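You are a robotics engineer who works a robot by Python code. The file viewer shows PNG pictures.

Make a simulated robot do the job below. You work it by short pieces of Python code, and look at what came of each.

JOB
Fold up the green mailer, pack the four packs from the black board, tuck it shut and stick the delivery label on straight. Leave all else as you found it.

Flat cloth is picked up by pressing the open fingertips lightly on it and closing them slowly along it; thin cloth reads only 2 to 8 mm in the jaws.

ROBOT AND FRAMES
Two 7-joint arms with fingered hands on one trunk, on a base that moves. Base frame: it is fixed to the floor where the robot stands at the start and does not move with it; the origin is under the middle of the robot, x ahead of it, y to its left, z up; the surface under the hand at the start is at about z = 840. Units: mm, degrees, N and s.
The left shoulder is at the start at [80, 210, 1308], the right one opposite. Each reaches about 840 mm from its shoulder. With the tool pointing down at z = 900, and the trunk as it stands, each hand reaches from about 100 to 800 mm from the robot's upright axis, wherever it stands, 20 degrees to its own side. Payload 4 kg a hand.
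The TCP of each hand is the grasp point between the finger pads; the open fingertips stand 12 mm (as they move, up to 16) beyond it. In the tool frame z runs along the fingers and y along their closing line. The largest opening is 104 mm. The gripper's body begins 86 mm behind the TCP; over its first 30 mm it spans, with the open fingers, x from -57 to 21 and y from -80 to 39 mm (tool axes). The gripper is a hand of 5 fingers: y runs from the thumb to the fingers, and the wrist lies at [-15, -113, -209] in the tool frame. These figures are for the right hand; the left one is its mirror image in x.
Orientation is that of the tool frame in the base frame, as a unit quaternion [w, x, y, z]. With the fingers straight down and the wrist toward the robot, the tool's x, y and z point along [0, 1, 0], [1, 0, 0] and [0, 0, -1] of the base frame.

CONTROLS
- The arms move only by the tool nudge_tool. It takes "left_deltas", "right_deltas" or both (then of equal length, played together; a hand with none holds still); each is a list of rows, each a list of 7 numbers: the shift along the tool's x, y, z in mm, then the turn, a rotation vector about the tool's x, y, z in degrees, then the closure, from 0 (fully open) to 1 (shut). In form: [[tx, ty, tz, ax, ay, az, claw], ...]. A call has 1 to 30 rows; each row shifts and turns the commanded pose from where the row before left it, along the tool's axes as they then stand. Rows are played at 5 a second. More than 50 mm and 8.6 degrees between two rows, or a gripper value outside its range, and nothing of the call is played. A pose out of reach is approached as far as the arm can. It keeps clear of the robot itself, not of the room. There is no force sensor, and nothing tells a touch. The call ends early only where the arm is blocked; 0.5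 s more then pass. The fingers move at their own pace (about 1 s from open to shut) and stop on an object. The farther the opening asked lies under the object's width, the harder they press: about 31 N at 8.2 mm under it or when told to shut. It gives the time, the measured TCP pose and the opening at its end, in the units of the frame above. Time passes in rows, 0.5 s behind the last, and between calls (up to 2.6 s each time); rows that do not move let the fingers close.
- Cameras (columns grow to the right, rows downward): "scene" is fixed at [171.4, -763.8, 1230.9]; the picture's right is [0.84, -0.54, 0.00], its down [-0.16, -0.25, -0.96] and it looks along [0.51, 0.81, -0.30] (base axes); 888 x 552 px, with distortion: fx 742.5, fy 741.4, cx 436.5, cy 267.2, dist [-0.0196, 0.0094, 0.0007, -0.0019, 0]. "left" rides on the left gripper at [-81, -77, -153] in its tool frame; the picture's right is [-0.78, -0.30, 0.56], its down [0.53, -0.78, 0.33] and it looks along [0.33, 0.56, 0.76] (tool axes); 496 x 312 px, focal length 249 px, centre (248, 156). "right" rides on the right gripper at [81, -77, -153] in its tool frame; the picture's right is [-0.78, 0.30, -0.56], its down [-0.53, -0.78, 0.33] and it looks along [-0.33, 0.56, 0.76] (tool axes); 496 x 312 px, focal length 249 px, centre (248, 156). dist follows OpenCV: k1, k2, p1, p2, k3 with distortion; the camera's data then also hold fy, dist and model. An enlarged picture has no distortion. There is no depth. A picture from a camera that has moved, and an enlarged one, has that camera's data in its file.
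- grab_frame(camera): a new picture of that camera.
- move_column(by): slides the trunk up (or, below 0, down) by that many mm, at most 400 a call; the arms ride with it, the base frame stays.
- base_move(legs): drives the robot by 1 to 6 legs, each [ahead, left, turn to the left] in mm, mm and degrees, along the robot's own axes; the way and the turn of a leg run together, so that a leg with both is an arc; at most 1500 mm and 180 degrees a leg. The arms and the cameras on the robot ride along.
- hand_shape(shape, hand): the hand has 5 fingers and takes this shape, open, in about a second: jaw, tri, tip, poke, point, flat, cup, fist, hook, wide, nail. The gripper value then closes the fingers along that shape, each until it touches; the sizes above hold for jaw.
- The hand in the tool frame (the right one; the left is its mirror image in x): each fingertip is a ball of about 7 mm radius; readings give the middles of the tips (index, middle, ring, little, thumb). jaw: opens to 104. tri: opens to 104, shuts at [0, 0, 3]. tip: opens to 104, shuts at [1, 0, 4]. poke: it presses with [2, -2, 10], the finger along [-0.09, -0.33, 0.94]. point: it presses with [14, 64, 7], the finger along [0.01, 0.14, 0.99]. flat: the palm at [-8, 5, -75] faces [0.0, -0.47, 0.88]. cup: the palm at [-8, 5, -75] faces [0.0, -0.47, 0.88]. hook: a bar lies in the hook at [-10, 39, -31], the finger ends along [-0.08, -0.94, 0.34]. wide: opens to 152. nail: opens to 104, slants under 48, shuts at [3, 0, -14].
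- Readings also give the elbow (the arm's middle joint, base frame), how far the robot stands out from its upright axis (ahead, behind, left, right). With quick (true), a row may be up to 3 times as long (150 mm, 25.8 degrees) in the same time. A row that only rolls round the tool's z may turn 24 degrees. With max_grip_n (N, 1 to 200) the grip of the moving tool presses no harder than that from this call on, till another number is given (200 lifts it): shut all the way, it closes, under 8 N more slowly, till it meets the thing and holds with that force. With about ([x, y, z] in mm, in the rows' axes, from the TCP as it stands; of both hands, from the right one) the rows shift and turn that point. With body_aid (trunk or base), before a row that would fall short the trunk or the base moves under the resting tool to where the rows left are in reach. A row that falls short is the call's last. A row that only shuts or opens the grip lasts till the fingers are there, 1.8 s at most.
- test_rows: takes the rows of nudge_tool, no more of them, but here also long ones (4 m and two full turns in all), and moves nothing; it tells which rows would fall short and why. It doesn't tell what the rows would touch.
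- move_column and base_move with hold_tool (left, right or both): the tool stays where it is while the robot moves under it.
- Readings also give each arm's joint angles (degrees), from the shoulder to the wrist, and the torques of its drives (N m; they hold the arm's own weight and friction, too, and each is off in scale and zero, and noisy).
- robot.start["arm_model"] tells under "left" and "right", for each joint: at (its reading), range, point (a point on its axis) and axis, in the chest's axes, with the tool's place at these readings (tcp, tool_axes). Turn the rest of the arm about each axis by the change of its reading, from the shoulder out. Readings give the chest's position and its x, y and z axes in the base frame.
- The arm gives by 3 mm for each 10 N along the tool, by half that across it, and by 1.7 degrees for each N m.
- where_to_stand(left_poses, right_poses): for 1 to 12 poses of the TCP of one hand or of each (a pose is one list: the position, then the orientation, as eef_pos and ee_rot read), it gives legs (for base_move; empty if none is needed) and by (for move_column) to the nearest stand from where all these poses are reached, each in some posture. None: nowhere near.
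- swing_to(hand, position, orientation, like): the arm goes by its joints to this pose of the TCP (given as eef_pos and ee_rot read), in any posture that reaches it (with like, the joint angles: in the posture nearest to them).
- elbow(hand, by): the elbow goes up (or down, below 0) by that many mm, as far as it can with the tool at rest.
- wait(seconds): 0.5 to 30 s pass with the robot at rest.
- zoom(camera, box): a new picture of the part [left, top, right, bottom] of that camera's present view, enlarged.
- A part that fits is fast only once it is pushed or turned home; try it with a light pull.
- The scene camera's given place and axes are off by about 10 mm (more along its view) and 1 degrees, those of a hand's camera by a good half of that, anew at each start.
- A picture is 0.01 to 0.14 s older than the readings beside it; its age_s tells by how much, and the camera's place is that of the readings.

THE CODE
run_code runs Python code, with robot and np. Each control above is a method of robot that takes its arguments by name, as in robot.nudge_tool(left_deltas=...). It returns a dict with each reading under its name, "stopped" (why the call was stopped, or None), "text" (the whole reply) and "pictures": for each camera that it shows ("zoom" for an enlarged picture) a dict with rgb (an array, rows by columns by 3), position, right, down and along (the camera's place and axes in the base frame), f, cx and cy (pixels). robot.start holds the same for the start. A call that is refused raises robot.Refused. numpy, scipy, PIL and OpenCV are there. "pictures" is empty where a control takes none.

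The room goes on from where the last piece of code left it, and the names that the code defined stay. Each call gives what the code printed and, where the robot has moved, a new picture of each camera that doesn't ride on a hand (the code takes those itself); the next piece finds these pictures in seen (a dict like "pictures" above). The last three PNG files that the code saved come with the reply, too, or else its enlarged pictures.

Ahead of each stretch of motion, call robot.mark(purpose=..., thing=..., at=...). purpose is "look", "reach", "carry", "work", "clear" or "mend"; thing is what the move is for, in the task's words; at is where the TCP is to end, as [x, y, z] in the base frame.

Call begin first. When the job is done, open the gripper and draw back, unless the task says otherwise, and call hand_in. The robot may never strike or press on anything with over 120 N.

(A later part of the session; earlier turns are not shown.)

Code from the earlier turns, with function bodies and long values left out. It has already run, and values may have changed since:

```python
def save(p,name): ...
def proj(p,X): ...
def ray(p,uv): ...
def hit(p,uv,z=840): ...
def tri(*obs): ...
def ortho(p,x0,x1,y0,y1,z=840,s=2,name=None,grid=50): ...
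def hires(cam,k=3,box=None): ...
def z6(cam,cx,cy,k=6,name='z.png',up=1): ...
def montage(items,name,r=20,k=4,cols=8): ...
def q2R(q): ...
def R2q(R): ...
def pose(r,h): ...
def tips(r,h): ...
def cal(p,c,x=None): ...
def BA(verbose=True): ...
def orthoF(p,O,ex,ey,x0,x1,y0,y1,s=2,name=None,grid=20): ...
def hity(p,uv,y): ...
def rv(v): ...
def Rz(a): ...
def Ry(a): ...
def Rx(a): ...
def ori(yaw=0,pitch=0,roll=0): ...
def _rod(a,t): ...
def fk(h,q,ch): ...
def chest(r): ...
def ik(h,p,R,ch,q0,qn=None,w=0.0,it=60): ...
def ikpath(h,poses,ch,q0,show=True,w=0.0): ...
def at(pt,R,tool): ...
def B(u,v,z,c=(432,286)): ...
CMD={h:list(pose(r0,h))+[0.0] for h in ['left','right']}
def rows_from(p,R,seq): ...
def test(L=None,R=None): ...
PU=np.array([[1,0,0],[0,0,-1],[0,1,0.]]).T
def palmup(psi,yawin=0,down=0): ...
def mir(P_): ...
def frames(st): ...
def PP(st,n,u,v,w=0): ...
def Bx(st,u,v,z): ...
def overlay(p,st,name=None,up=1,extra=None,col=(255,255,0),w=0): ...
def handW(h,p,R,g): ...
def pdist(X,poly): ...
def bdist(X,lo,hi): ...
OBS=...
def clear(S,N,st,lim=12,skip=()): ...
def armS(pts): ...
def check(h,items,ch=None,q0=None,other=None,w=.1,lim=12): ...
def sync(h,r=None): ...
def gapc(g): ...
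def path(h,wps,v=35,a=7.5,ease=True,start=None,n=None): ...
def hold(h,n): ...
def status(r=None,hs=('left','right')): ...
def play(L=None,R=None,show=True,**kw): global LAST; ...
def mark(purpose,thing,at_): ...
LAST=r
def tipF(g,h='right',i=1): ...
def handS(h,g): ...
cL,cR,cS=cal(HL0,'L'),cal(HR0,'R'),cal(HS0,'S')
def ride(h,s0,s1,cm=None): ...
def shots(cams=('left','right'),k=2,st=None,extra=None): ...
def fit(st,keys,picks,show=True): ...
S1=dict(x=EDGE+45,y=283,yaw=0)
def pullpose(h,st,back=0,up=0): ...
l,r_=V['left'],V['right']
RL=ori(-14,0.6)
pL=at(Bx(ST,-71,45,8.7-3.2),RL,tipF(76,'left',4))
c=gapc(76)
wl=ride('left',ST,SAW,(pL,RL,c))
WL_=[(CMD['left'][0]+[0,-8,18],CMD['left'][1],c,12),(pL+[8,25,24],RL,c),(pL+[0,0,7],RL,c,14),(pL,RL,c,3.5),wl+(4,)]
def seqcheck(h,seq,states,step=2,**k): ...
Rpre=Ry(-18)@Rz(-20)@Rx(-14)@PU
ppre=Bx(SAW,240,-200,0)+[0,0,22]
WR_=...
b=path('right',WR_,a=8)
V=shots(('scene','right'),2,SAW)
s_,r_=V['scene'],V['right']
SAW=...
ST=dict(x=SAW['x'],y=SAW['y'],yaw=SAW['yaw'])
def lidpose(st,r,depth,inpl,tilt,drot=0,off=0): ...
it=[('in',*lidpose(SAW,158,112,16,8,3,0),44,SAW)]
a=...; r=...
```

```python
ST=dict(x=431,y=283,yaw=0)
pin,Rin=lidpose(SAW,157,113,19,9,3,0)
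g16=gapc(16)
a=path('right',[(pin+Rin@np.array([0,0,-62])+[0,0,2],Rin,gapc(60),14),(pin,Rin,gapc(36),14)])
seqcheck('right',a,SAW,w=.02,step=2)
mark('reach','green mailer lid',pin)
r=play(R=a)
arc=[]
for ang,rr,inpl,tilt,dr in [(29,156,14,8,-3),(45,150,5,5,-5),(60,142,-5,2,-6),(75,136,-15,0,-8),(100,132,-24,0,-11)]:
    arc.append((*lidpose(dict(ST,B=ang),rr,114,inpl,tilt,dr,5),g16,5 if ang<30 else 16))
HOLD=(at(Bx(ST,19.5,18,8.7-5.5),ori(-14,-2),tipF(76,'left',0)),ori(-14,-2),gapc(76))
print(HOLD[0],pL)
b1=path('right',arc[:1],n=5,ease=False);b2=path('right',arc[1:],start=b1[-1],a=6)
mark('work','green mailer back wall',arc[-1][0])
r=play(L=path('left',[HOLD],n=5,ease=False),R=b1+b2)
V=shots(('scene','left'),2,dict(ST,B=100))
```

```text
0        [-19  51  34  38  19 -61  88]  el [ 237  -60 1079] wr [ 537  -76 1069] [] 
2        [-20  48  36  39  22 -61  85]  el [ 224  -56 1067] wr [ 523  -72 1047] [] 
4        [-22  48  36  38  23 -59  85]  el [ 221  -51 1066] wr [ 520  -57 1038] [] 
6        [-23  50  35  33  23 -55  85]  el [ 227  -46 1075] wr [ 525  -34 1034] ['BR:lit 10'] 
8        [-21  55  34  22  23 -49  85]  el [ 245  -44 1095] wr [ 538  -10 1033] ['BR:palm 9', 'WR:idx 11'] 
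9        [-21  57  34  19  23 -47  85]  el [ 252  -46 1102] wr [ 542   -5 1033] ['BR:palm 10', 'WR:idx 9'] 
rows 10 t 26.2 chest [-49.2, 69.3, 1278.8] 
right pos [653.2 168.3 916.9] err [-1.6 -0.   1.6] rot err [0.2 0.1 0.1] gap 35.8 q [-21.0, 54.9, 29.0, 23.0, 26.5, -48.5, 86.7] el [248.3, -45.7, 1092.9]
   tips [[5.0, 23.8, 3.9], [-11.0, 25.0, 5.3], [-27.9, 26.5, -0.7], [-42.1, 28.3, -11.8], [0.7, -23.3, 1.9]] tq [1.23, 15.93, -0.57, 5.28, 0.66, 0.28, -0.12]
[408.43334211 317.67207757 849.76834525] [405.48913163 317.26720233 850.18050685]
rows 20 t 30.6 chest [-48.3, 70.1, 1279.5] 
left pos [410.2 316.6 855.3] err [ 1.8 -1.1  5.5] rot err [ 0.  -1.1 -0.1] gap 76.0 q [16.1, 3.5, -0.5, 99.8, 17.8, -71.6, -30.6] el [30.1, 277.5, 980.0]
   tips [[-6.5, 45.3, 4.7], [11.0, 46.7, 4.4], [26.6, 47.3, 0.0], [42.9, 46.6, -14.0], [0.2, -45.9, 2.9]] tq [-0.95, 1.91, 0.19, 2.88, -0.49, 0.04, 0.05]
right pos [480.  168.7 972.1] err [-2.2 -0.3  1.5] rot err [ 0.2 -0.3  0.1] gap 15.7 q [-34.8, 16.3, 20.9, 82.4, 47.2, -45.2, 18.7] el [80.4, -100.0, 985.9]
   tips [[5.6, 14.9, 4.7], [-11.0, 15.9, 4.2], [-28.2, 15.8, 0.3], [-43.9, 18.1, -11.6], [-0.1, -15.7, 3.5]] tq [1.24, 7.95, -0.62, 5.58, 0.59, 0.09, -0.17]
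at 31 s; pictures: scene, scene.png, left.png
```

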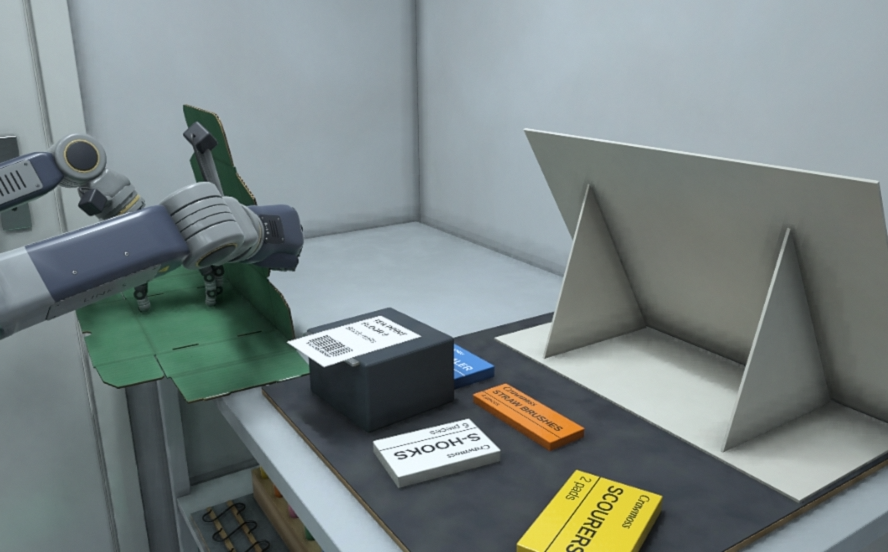

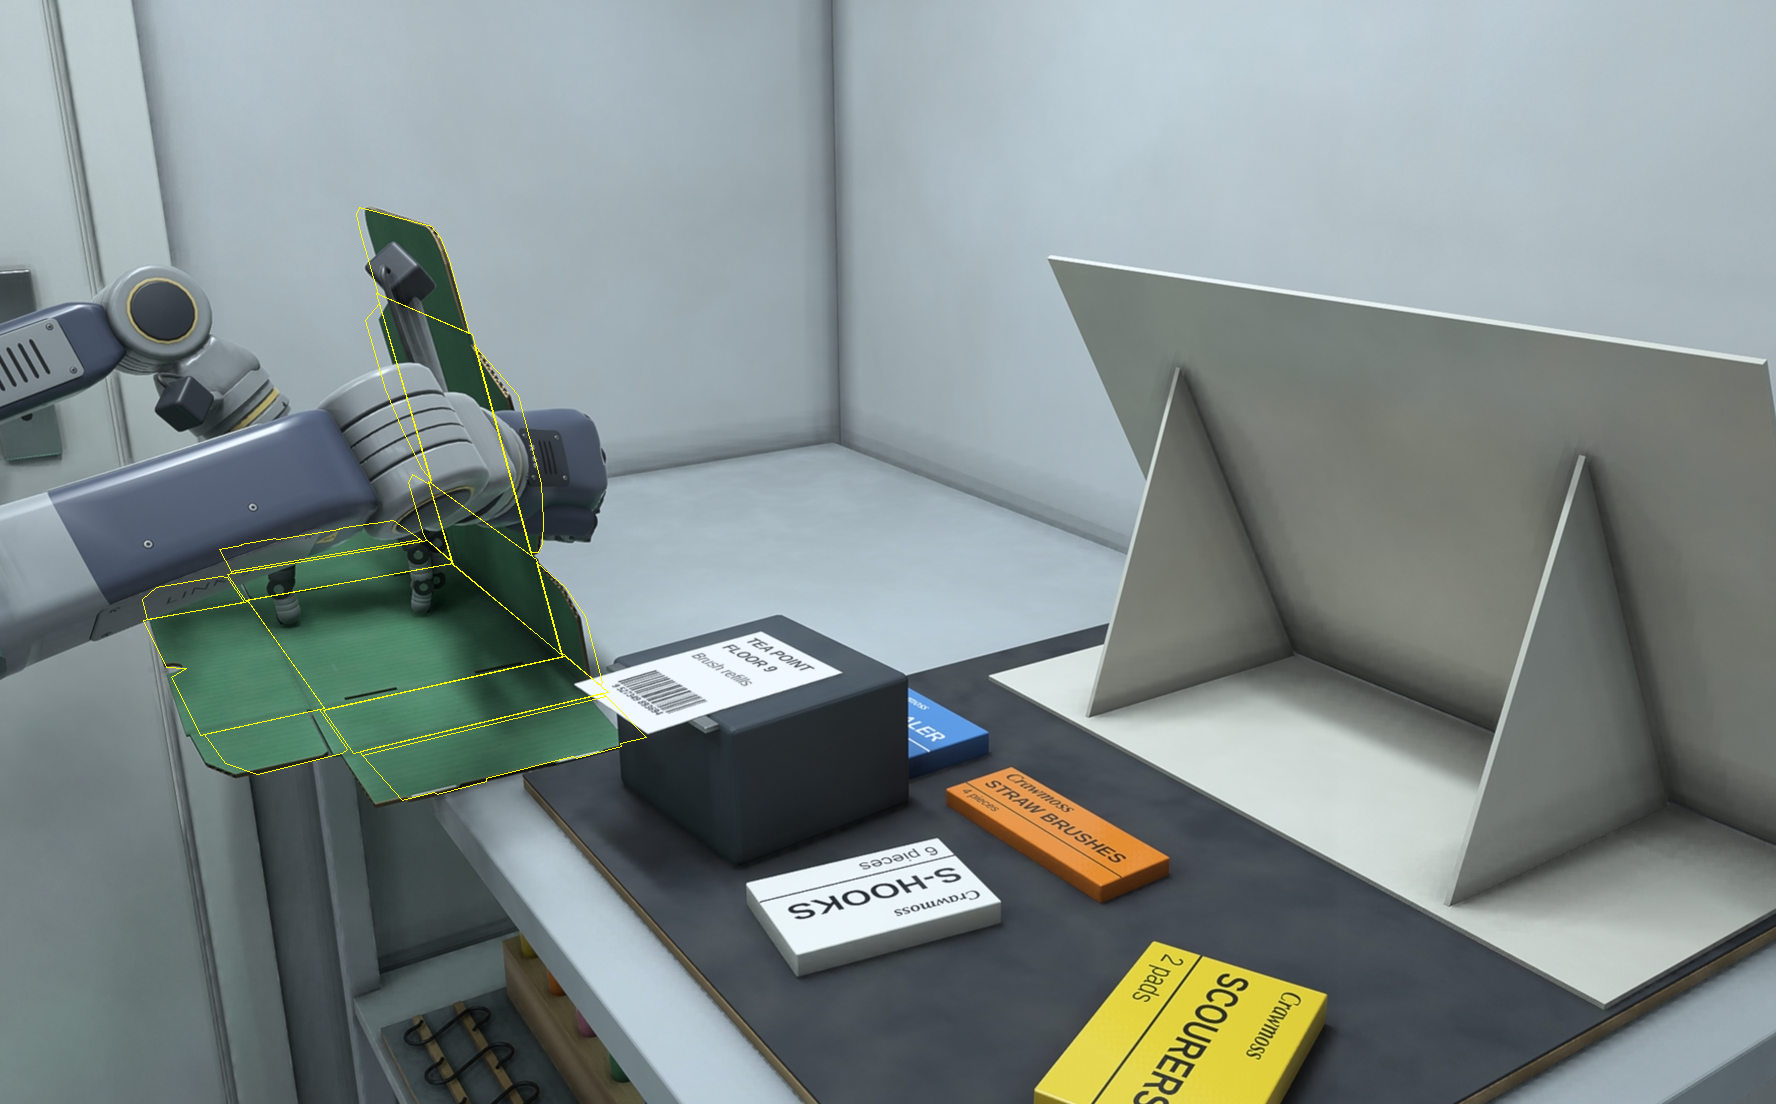

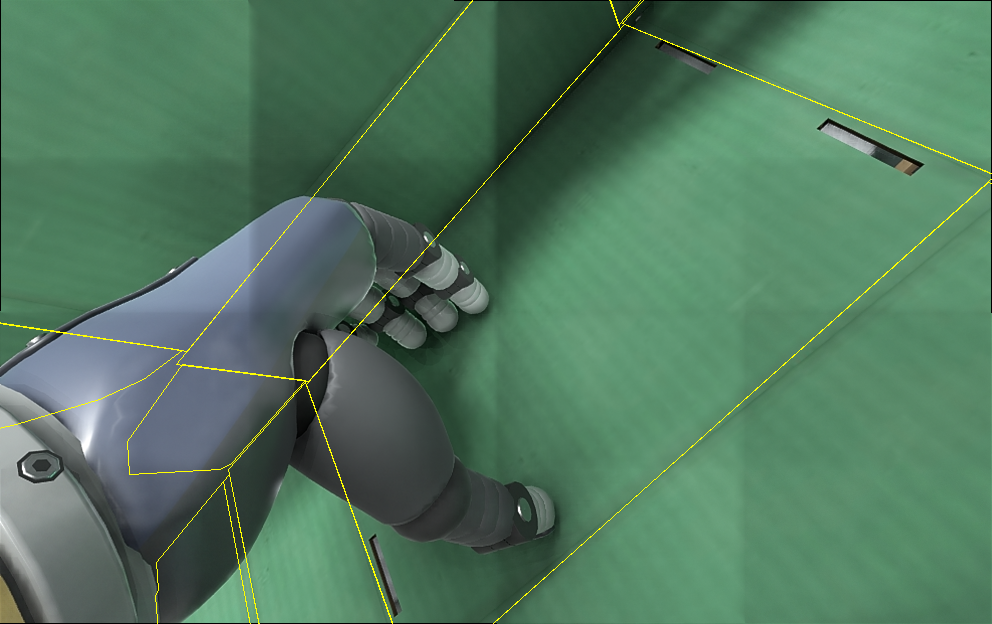

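```python
s_,l=V['scene'],V['left']
S2=fit(dict(ST,B=100),['x','y','yaw'],[('Ri',(-73,-273.6),s_,(376,802)),('FR',(-133.5,-194.5),s_,(238,773)),('F',(-152,-11),s_,(168,678)),('base',(-58,-114.7),s_,(344,697)),('base',(-25.5,-114.7),l,(817,128)),('base',(-58,-114.7),l,(913,176)),('base',(58,-114.7),l,(655,47)),('base',(-25.5,114.7),l,(377,535))])
V.update(shots(('right',),2,S2))
zs=cal(z6('scene',225,220,2.2,'a.png'),'S');overlay(zs,S2,'a.png',up=2)
```

```text
{'x': 429.68, 'y': 281.8, 'yaw': -2.48} res mm [0.9 0.2 3.3 1.  1.1 0.3 0.6 1. ]
at 31 s; pictures: right.png, a.png
```

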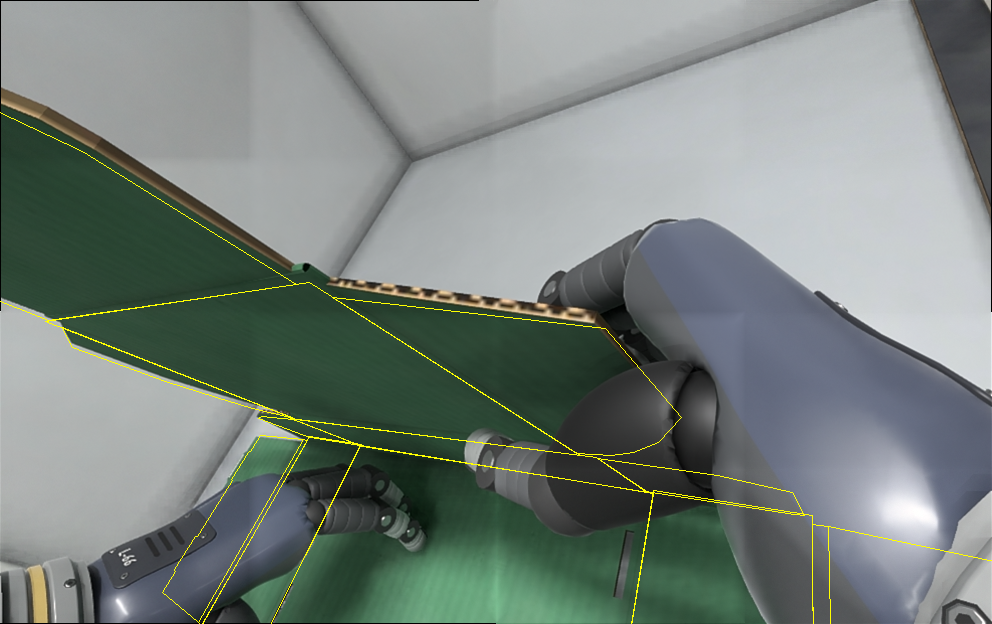

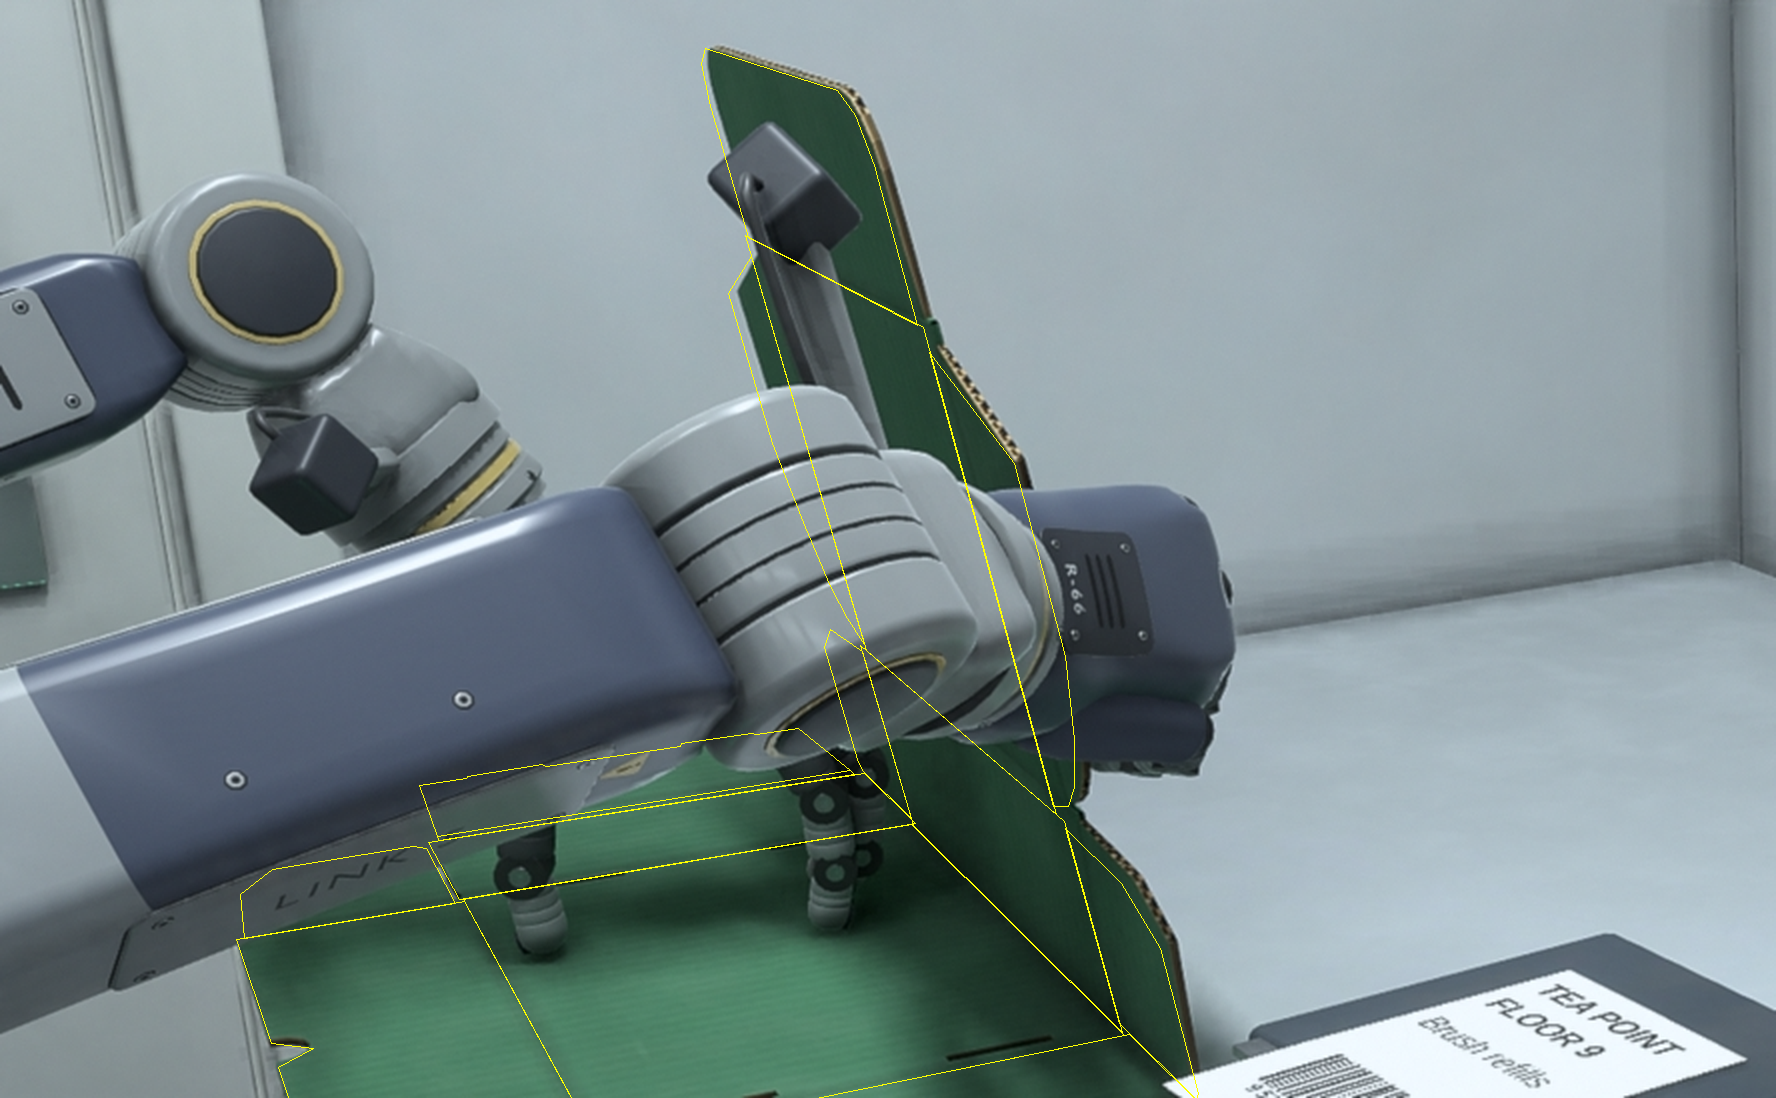

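```python
r_=V['right'];h2=lambda x,y:((x+.5)/2-.5,(y+.5)/2-.5)
S3=fit(S2,['B','lid','T','WR','BR'],[('lid',(307,-112.5),zs,h2(934,324)),('lid',(307,-112.5),r_,(306,273)),('WR',(277.5,-176),zs,h2(1019,460)),('WR',(277.5,-176),r_,(597,324)),('B',(152,-120.5),zs,h2(1078,815)),('T',(374,-87),zs,h2(843,89)),('BR',(133.5,-194.5),zs,h2(1169,945)),('WL',(277.5,176),zs,h2(738,289))])
print(pose(LAST,'right')[0], tips(LAST,'right').round(1))
T=frames(S3)['lid'];print(((tips(LAST,'right')-T[1])@T[0]).round(1))
```

```text
{'B': 95.59, 'lid': 4.84, 'T': 0.64, 'WR': 1.79, 'BR': -0.04} res mm [0.6 2.4 0.8 2.  0.8 0.3 0.2 1.3]
[480.  168.7 972.1] [[494.9 175.3 975.1]
 [495.8 168.1 960.2]
 [495.5 157.6 946. ]
 [497.8 140.4 936.4]
 [464.3 171.8 970.8]]
[[ 212.4 -103.6   -9. ]
 [ 197.4 -110.7   -7.4]
 [ 183.5 -121.2   -5. ]
 [ 173.5 -138.3   -6.2]
 [ 213.6 -108.4   21.8]]
at 31 s; pictures: none, as the robot has not moved
```

```python
ST=dict(x=430,y=282,yaw=-2.5);S0_=dict(x=431,y=283,yaw=0)
w1=(*lidpose(dict(S0_,B=107.5),130,114,-26,0,-13,5),g16,6)
w2=(*lidpose(dict(S0_,B=92),130,135,-28,0,-2,0),gapc(64),12)
mark('work','green mailer back wall',w1[0])
r=play(R=path('right',[w1],n=3,ease=False)+[w1[:3]]+path('right',[w2],start=w1,ease=False))
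zs=cal(z6('scene',225,220,2.2,'a.png'),'S');overlay(zs,dict(ST,B=90),'a.png',up=2)
V=shots(('right','left'),2,dict(ST,B=90))
```

```text
rows 8 t 33.4 chest [-47.8, 69.7, 1279.5] 
right pos [505.5 148.9 972. ] err [0.  0.9 0.6] rot err [0.2 0.3 0.1] gap 65.4 q [-30.9, 20.3, 21.3, 80.2, 43.6, -50.1, 16.6] el [101.0, -89.6, 990.4]
   tips [[6.5, 40.6, 3.5], [-11.4, 39.1, 3.7], [-27.9, 40.4, 0.0], [-42.4, 41.5, -12.5], [-1.0, -40.1, 2.7]] tq [0.01, 9.41, -1.22, 6.62, 0.92, 0.47, -0.16]
at 33 s; pictures: scene, a.png, right.png, left.png
```

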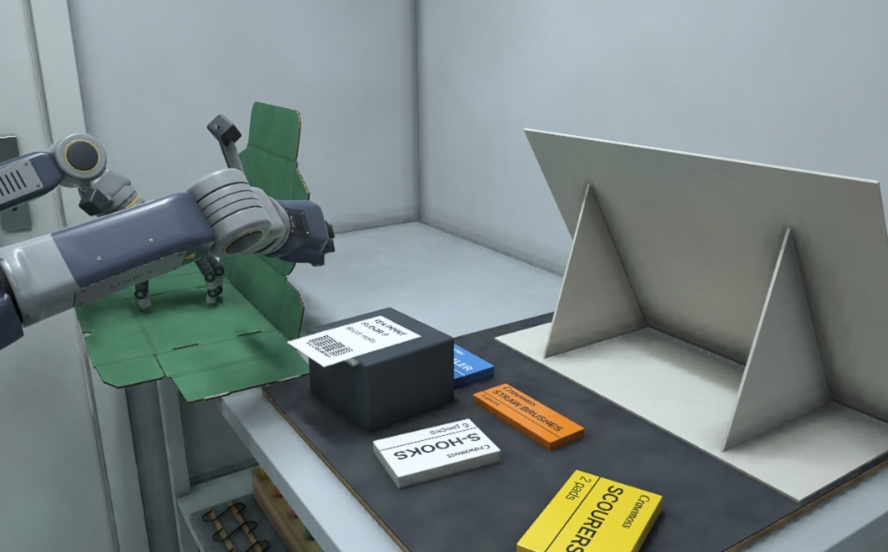

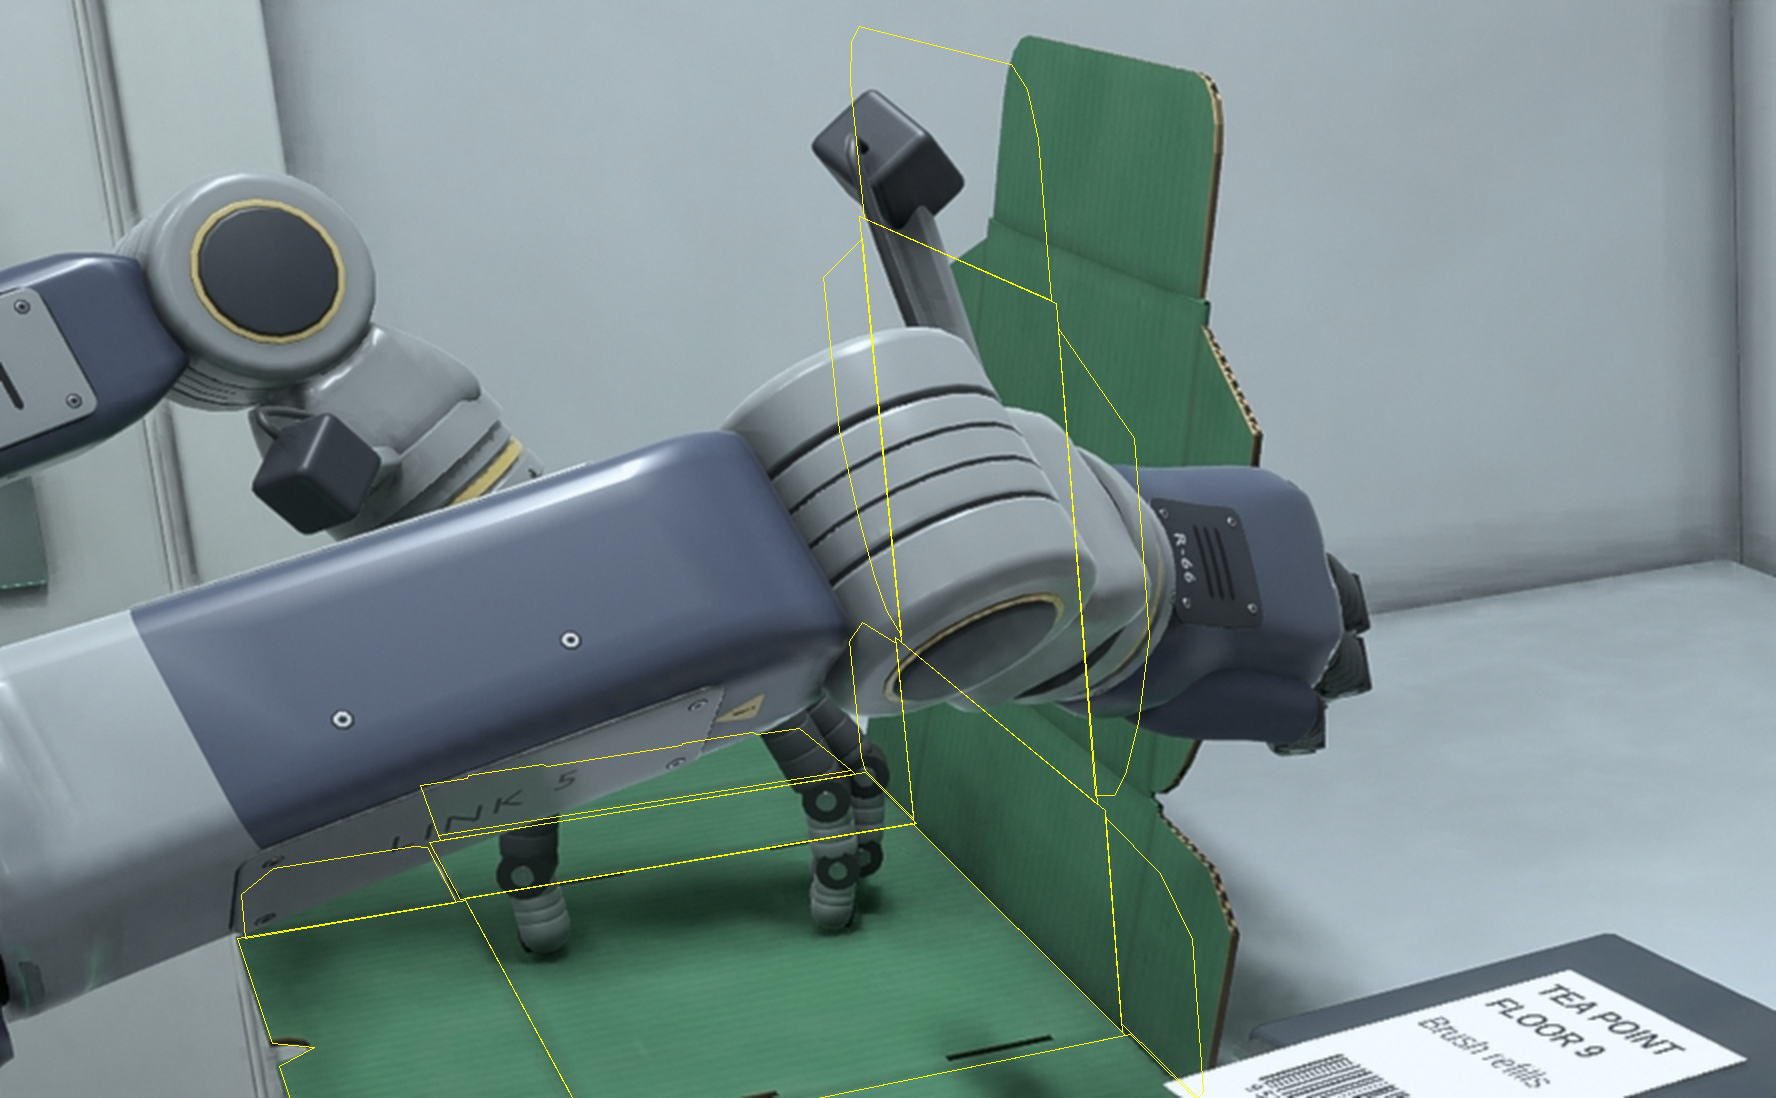

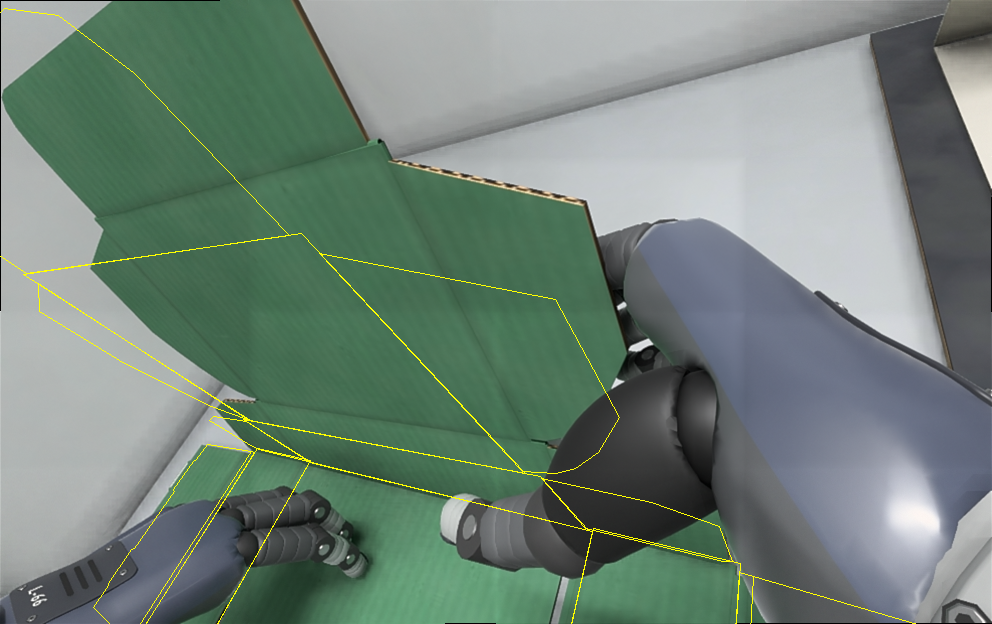

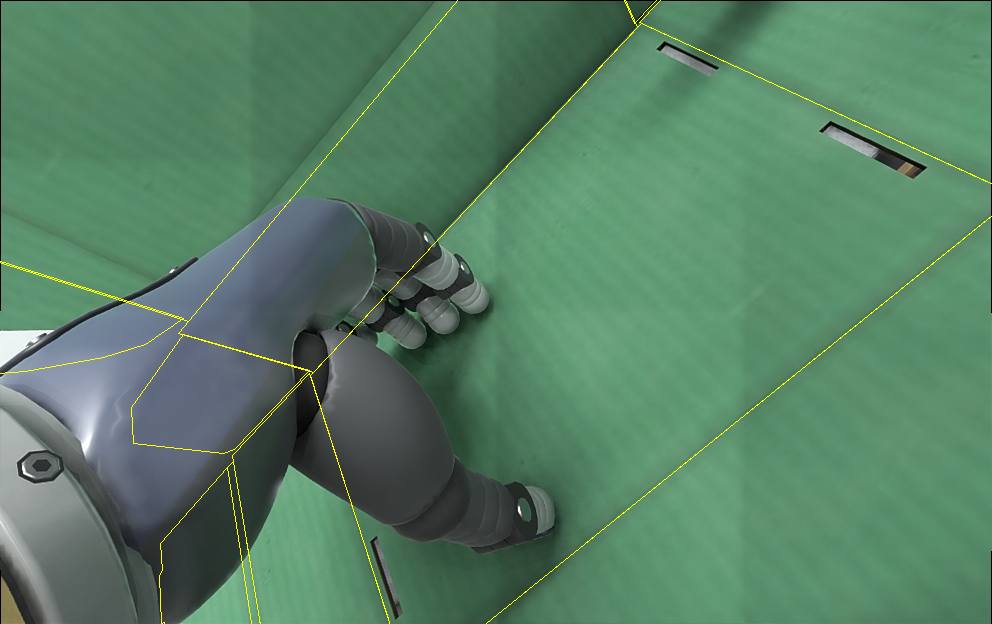

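```python
r_=V['right']
S3=fit(dict(ST,B=78),['B','lid','T','WR'],[('lid',(307,-112.5),zs,h2(1207,301)),('lid',(307,-112.5),r_,(379,145)),('lid',(307,112.5),r_,(95,219)),('WR',(277.5,-176),zs,h2(1254,432)),('WR',(277.5,-176),r_,(582,206)),('B',(152,-120.5),zs,h2(1160,806)),('T',(374,-87),zs,h2(1198,73)),('BR',(133.5,-194.5),zs,h2(1230,932)),('lid',(307,112.5),zs,h2(989,219)),('B',(152,120.5),r_,(256,402))])
T=frames(S3)['lid'];print(((tips(LAST,'right')-T[1])@T[0]).round(1))
print(clear(*handW('right',*pose(LAST,'right'),65),S3))
```

```text
{'B': 76.57, 'lid': 2.6, 'T': 0.23, 'WR': 3.99} res mm [1.7 2.6 2.6 1.2 3.2 1.9 0.1 1.3 1.1 1.6]
[[ 219.1 -121.7  -13.2]
 [ 203.2 -130.   -15. ]
 [ 190.9 -140.9  -19.1]
 [ 184.4 -158.6  -22.3]
 [ 198.2 -129.6   64.7]]
['lid:idx_tip 7', 'WR:idx 0']
at 33 s; pictures: none, as the robot has not moved
```

```python
w2=(*lidpose(dict(ST,B=70),138,125,-12,0,-4,0),gapc(56),16)
check('right',[('rel',w2[0],w2[1],56,dict(ST,B=62))],w=.02)
RH=ori(-6,-2);HOLD=(at(Bx(ST,-12,-5,8.7-6),RH,tipF(104,'left',0)),RH,0.0)
for B_ in (130,135,138): print(B_,clear(*handW('left',HOLD[0]+[0,0,6],RH,104),dict(ST,B=B_)))
mark('mend','green mailer back wall',w2[0])
a=path('right',[w2],ease=False)
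b=hold('left',2)+path('left',[(CMD['left'][0]+[-6,-2,11],CMD['left'][1],gapc(80),8),(HOLD[0]+[3,1,12],RH,0,22),HOLD+(5,)],ease=False)
r=play(L=b,R=a)
zs=cal(z6('scene',265,220,2.2,'a.png'),'S');overlay(zs,dict(ST,B=62),'a.png',up=2)
V=shots(('right','left'),2,dict(ST,B=62))
```

```text
rel      [-25  31  22  63  48 -55  34]  el [ 152  -76 1013] wr [ 450  -52 1044] ['lid:idx_tip 9', 'WR:idx_tip 7'] 
130 ['base:mid_tip -0', 'F:th_tip 5', 'T:wrist 6', 'table:mid_tip 3']
135 ['base:mid_tip -0', 'F:th_tip 5', 'lid:palm 3', 'T:wrist -17', 'table:mid_tip 3']
138 ['base:mid_tip -0', 'F:th_tip 5', 'lid:palm -6', 'T:wrist -32', 'table:mid_tip 3']
rows 9 t 35.7 chest [-47.9, 70.2, 1279.6] 
left pos [361.2 287.7 854.4] err [ 1.3 -1.9  4.6] rot err [ 0.2 -1.4  0.3] gap 97.9 q [12.9, -9.0, -3.8, 110.6, 8.8, -66.5, -16.1] el [-34.2, 263.2, 985.3]
   tips [[-5.9, 57.7, 3.2], [11.8, 59.5, 2.8], [27.7, 58.8, 0.2], [43.2, 57.0, -18.9], [-0.6, -58.6, 1.9]] tq [-0.83, -0.84, 0.03, 2.99, 0.01, -0.25, 0.01]
right pos [549.5 151.3 972.8] err [-1.1 -0.3  1.6] rot err [-0.2  0.1  0.1] gap 56.7 q [-27.3, 30.8, 25.6, 64.5, 46.6, -56.5, 33.7] el [149.2, -71.2, 1012.7]
   tips [[6.3, 35.1, 3.8], [-10.9, 34.8, 4.2], [-27.9, 34.5, -1.1], [-41.2, 38.4, -12.0], [0.5, -35.6, 2.7]] tq [1.15, 12.27, -0.96, 6.04, 0.95, 0.35, -0.16]
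at 36 s; pictures: scene, a.png, right.png, left.png
```

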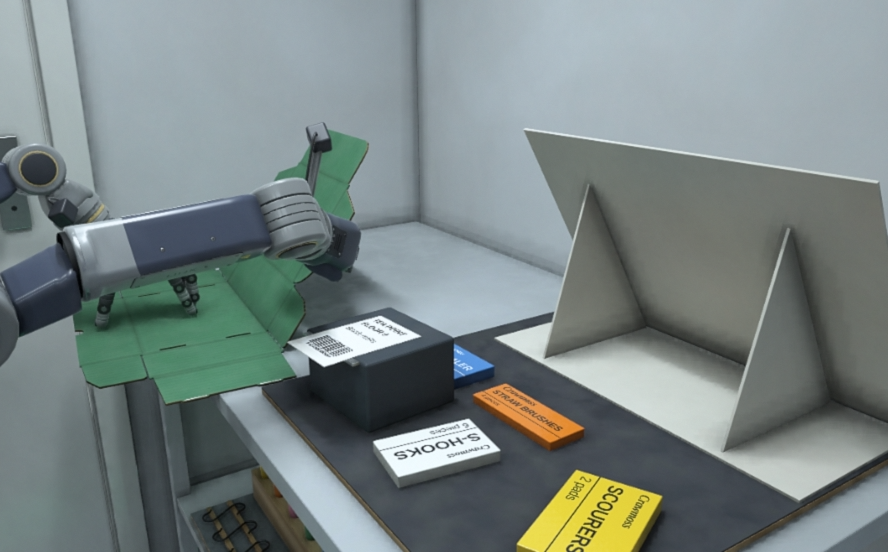

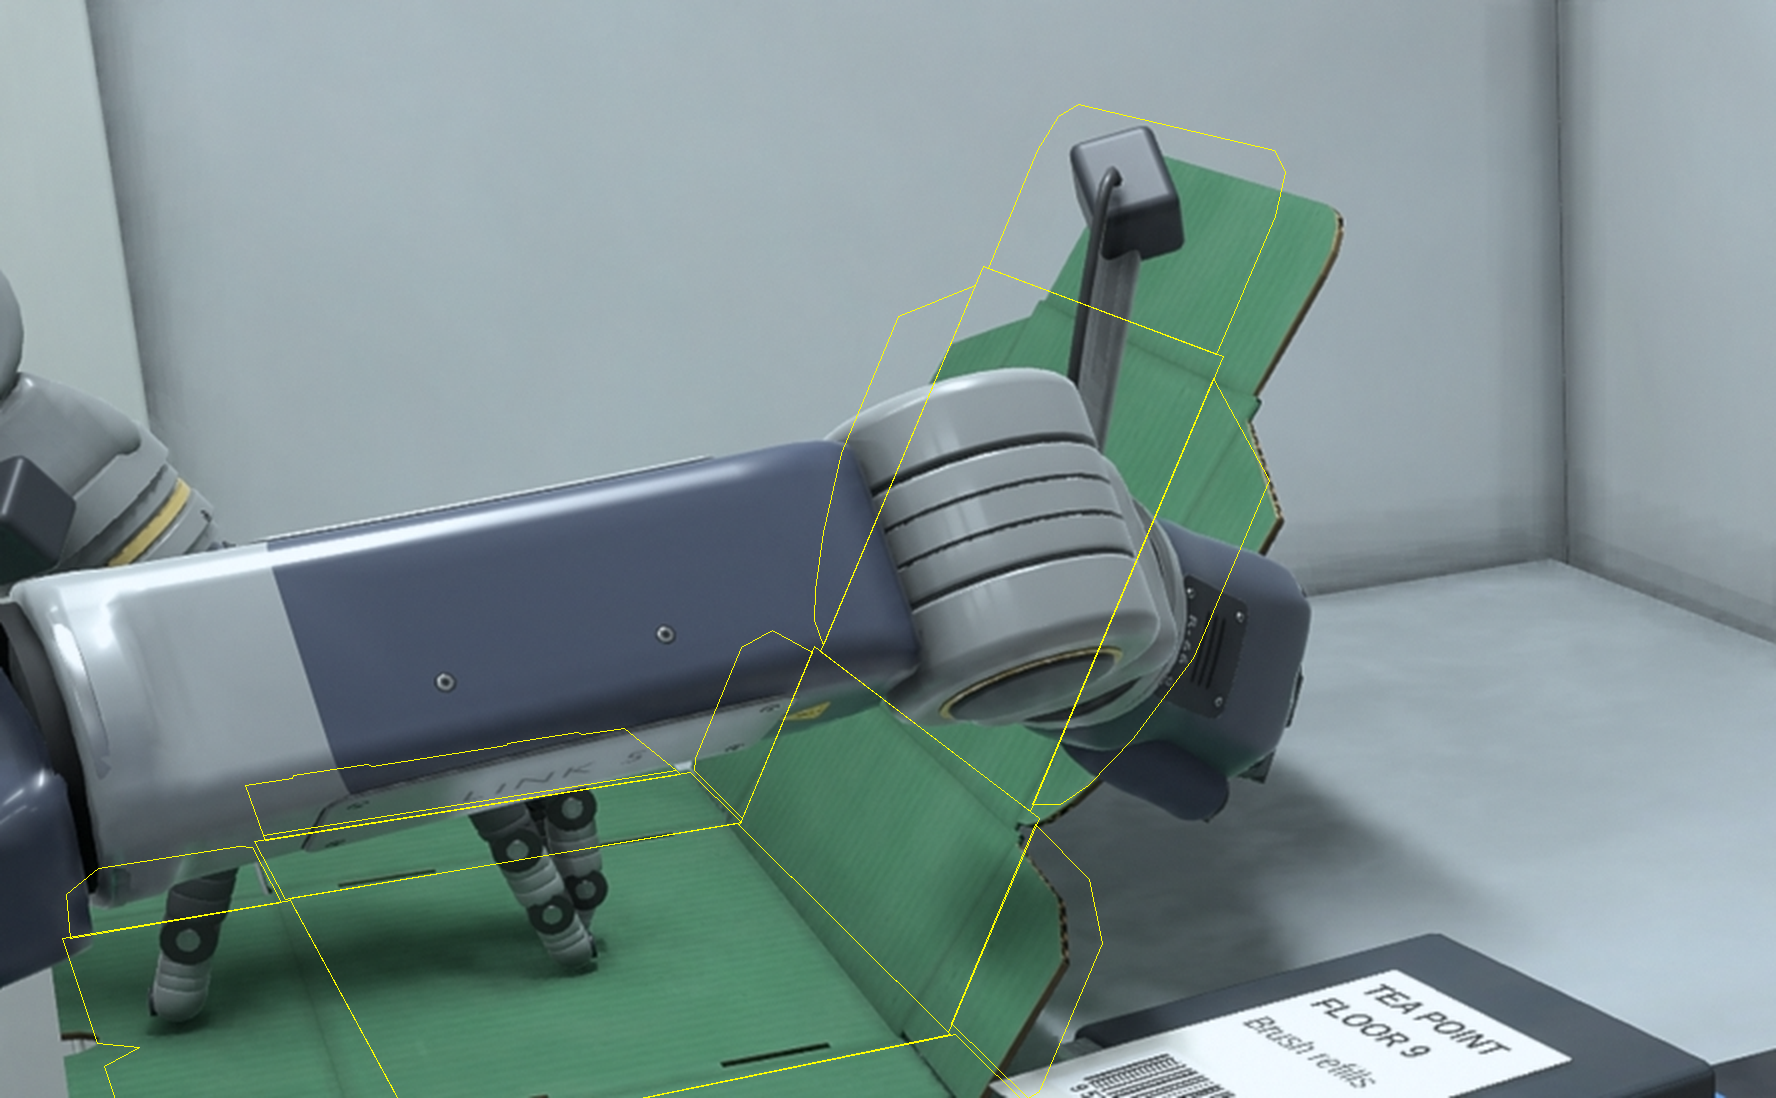

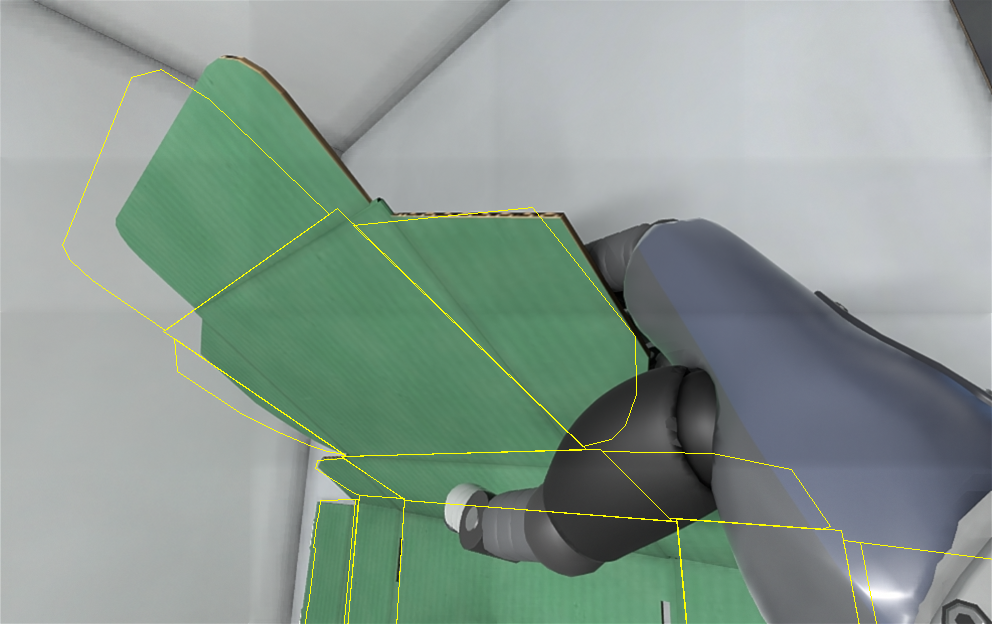

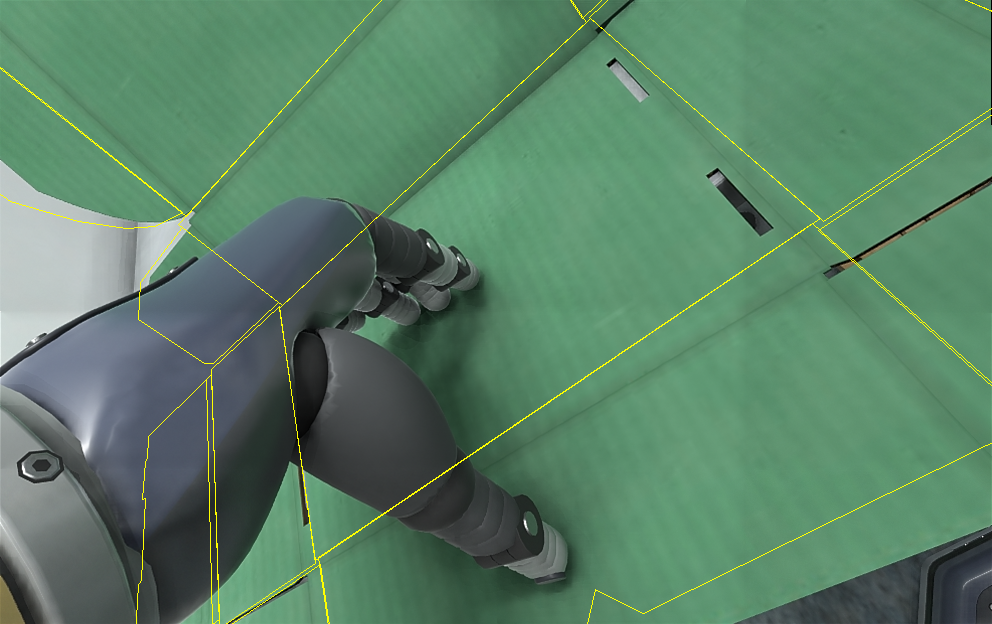

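```python
r_,l=V['right'],V['left']
S3=fit(dict(ST,B=55),['x','y','yaw','B','lid','T','WR'],[('lid',(307,-112.5),zs,h2(1257,401)),('lid',(307,-112.5),r_,(379,204)),('lid',(307,112.5),r_,(197,308)),('WR',(277.5,-176),zs,h2(1277,517)),('WR',(277.5,-176),r_,(560,218)),('B',(152,-120.5),zs,h2(1020,828)),('T',(374,-87),zs,h2(1325,205)),('BR',(133.5,-194.5),zs,h2(1063,958)),('lid',(307,112.5),zs,h2(1040,301)),('base',(58,-114.7),l,(607,65)),('base',(-25.5,-114.7),l,(707,177)),('base',(-58,-114.7),l,(762,235)),('base',(-58,114.7),l,(309,523)),('B',(152,120.5),l,(191,226))])
T=frames(S3)['lid'];print(((tips(LAST,'right')-T[1])@T[0]).round(1))
print(clear(*handW('right',*pose(LAST,'right'),56),S3))
T=frames(S3)['base'];print(((tips(LAST,'left')-T[1])@T[0]).round(1))
```

```text
{'x': 420.58, 'y': 287.46, 'yaw': -4.98, 'B': 53.3, 'lid': 2.15, 'T': 1.61, 'WR': 3.29} res mm [0.3 2.6 0.8 0.8 1.2 3.1 0.4 1.4 1.3 0.7 0.8 0.6 0.8 2.6]
[[ 233.4 -117.9   -6.6]
 [ 216.8 -121.5   -9.5]
 [ 201.8 -130.5  -12.3]
 [ 192.3 -144.   -18.6]
 [ 215.3 -123.2   61.8]]
['lid:idx_tip 0', 'WR:idx_tip -2']
[[  -1.6  -11.5    9. ]
 [   0.4    6.2    9.5]
 [  -0.    22.1   12.2]
 [  -1.4   37.5   31.4]
 [-117.8   -4.8   11.7]]
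at 36 s; pictures: none, as the robot has not moved
```

```python
ST={k:S3[k] for k in('x','y','yaw')}
w2=(*lidpose(dict(ST,B=44),156,122,6,8,-3,0),gapc(52),16)
check('right',[('rel',w2[0],w2[1],52,dict(ST,B=a)) for a in (33,45,53)],w=.02)
mark('mend','green mailer back wall',w2[0])
r=play(R=path('right',[w2],ease=False))
zs=cal(z6('scene',285,240,2.2,'a.png'),'S');overlay(zs,dict(ST,B=40),'a.png',up=2)
V=shots(('right',),2,dict(ST,B=40))
```

```text
rel      [-30  36  31  55  35 -49  66]  el [ 166  -50 1027] wr [ 465  -28 1034] ['lid:mid_tip 2', 'WR:idx_tip -6'] 
rel      [-30  36  31  55  35 -49  66]  el [ 165  -49 1028] wr [ 465  -28 1034] [] 
rel      [-30  36  31  55  35 -49  66]  el [ 165  -49 1028] wr [ 465  -28 1034] ['lid:th_tip -1', 'WR:th_tip -1'] 
rows 5 t 37.4 chest [-48.1, 70.2, 1279.4] 
right pos [599.5 150.9 950.9] err [-1.   1.6  1. ] rot err [ 0.3  0.3 -0.1] gap 52.2 q [-30.5, 35.7, 30.5, 56.5, 34.9, -49.3, 67.8] el [163.6, -50.6, 1024.0]
   tips [[6.3, 32.9, 4.5], [-11.3, 33.0, 4.5], [-27.5, 33.7, 0.2], [-42.4, 36.0, -12.0], [-0.2, -33.4, 2.7]] tq [0.71, 12.24, -1.38, 6.53, 0.68, 0.44, -0.12]
at 37 s; pictures: scene, a.png, right.png
```

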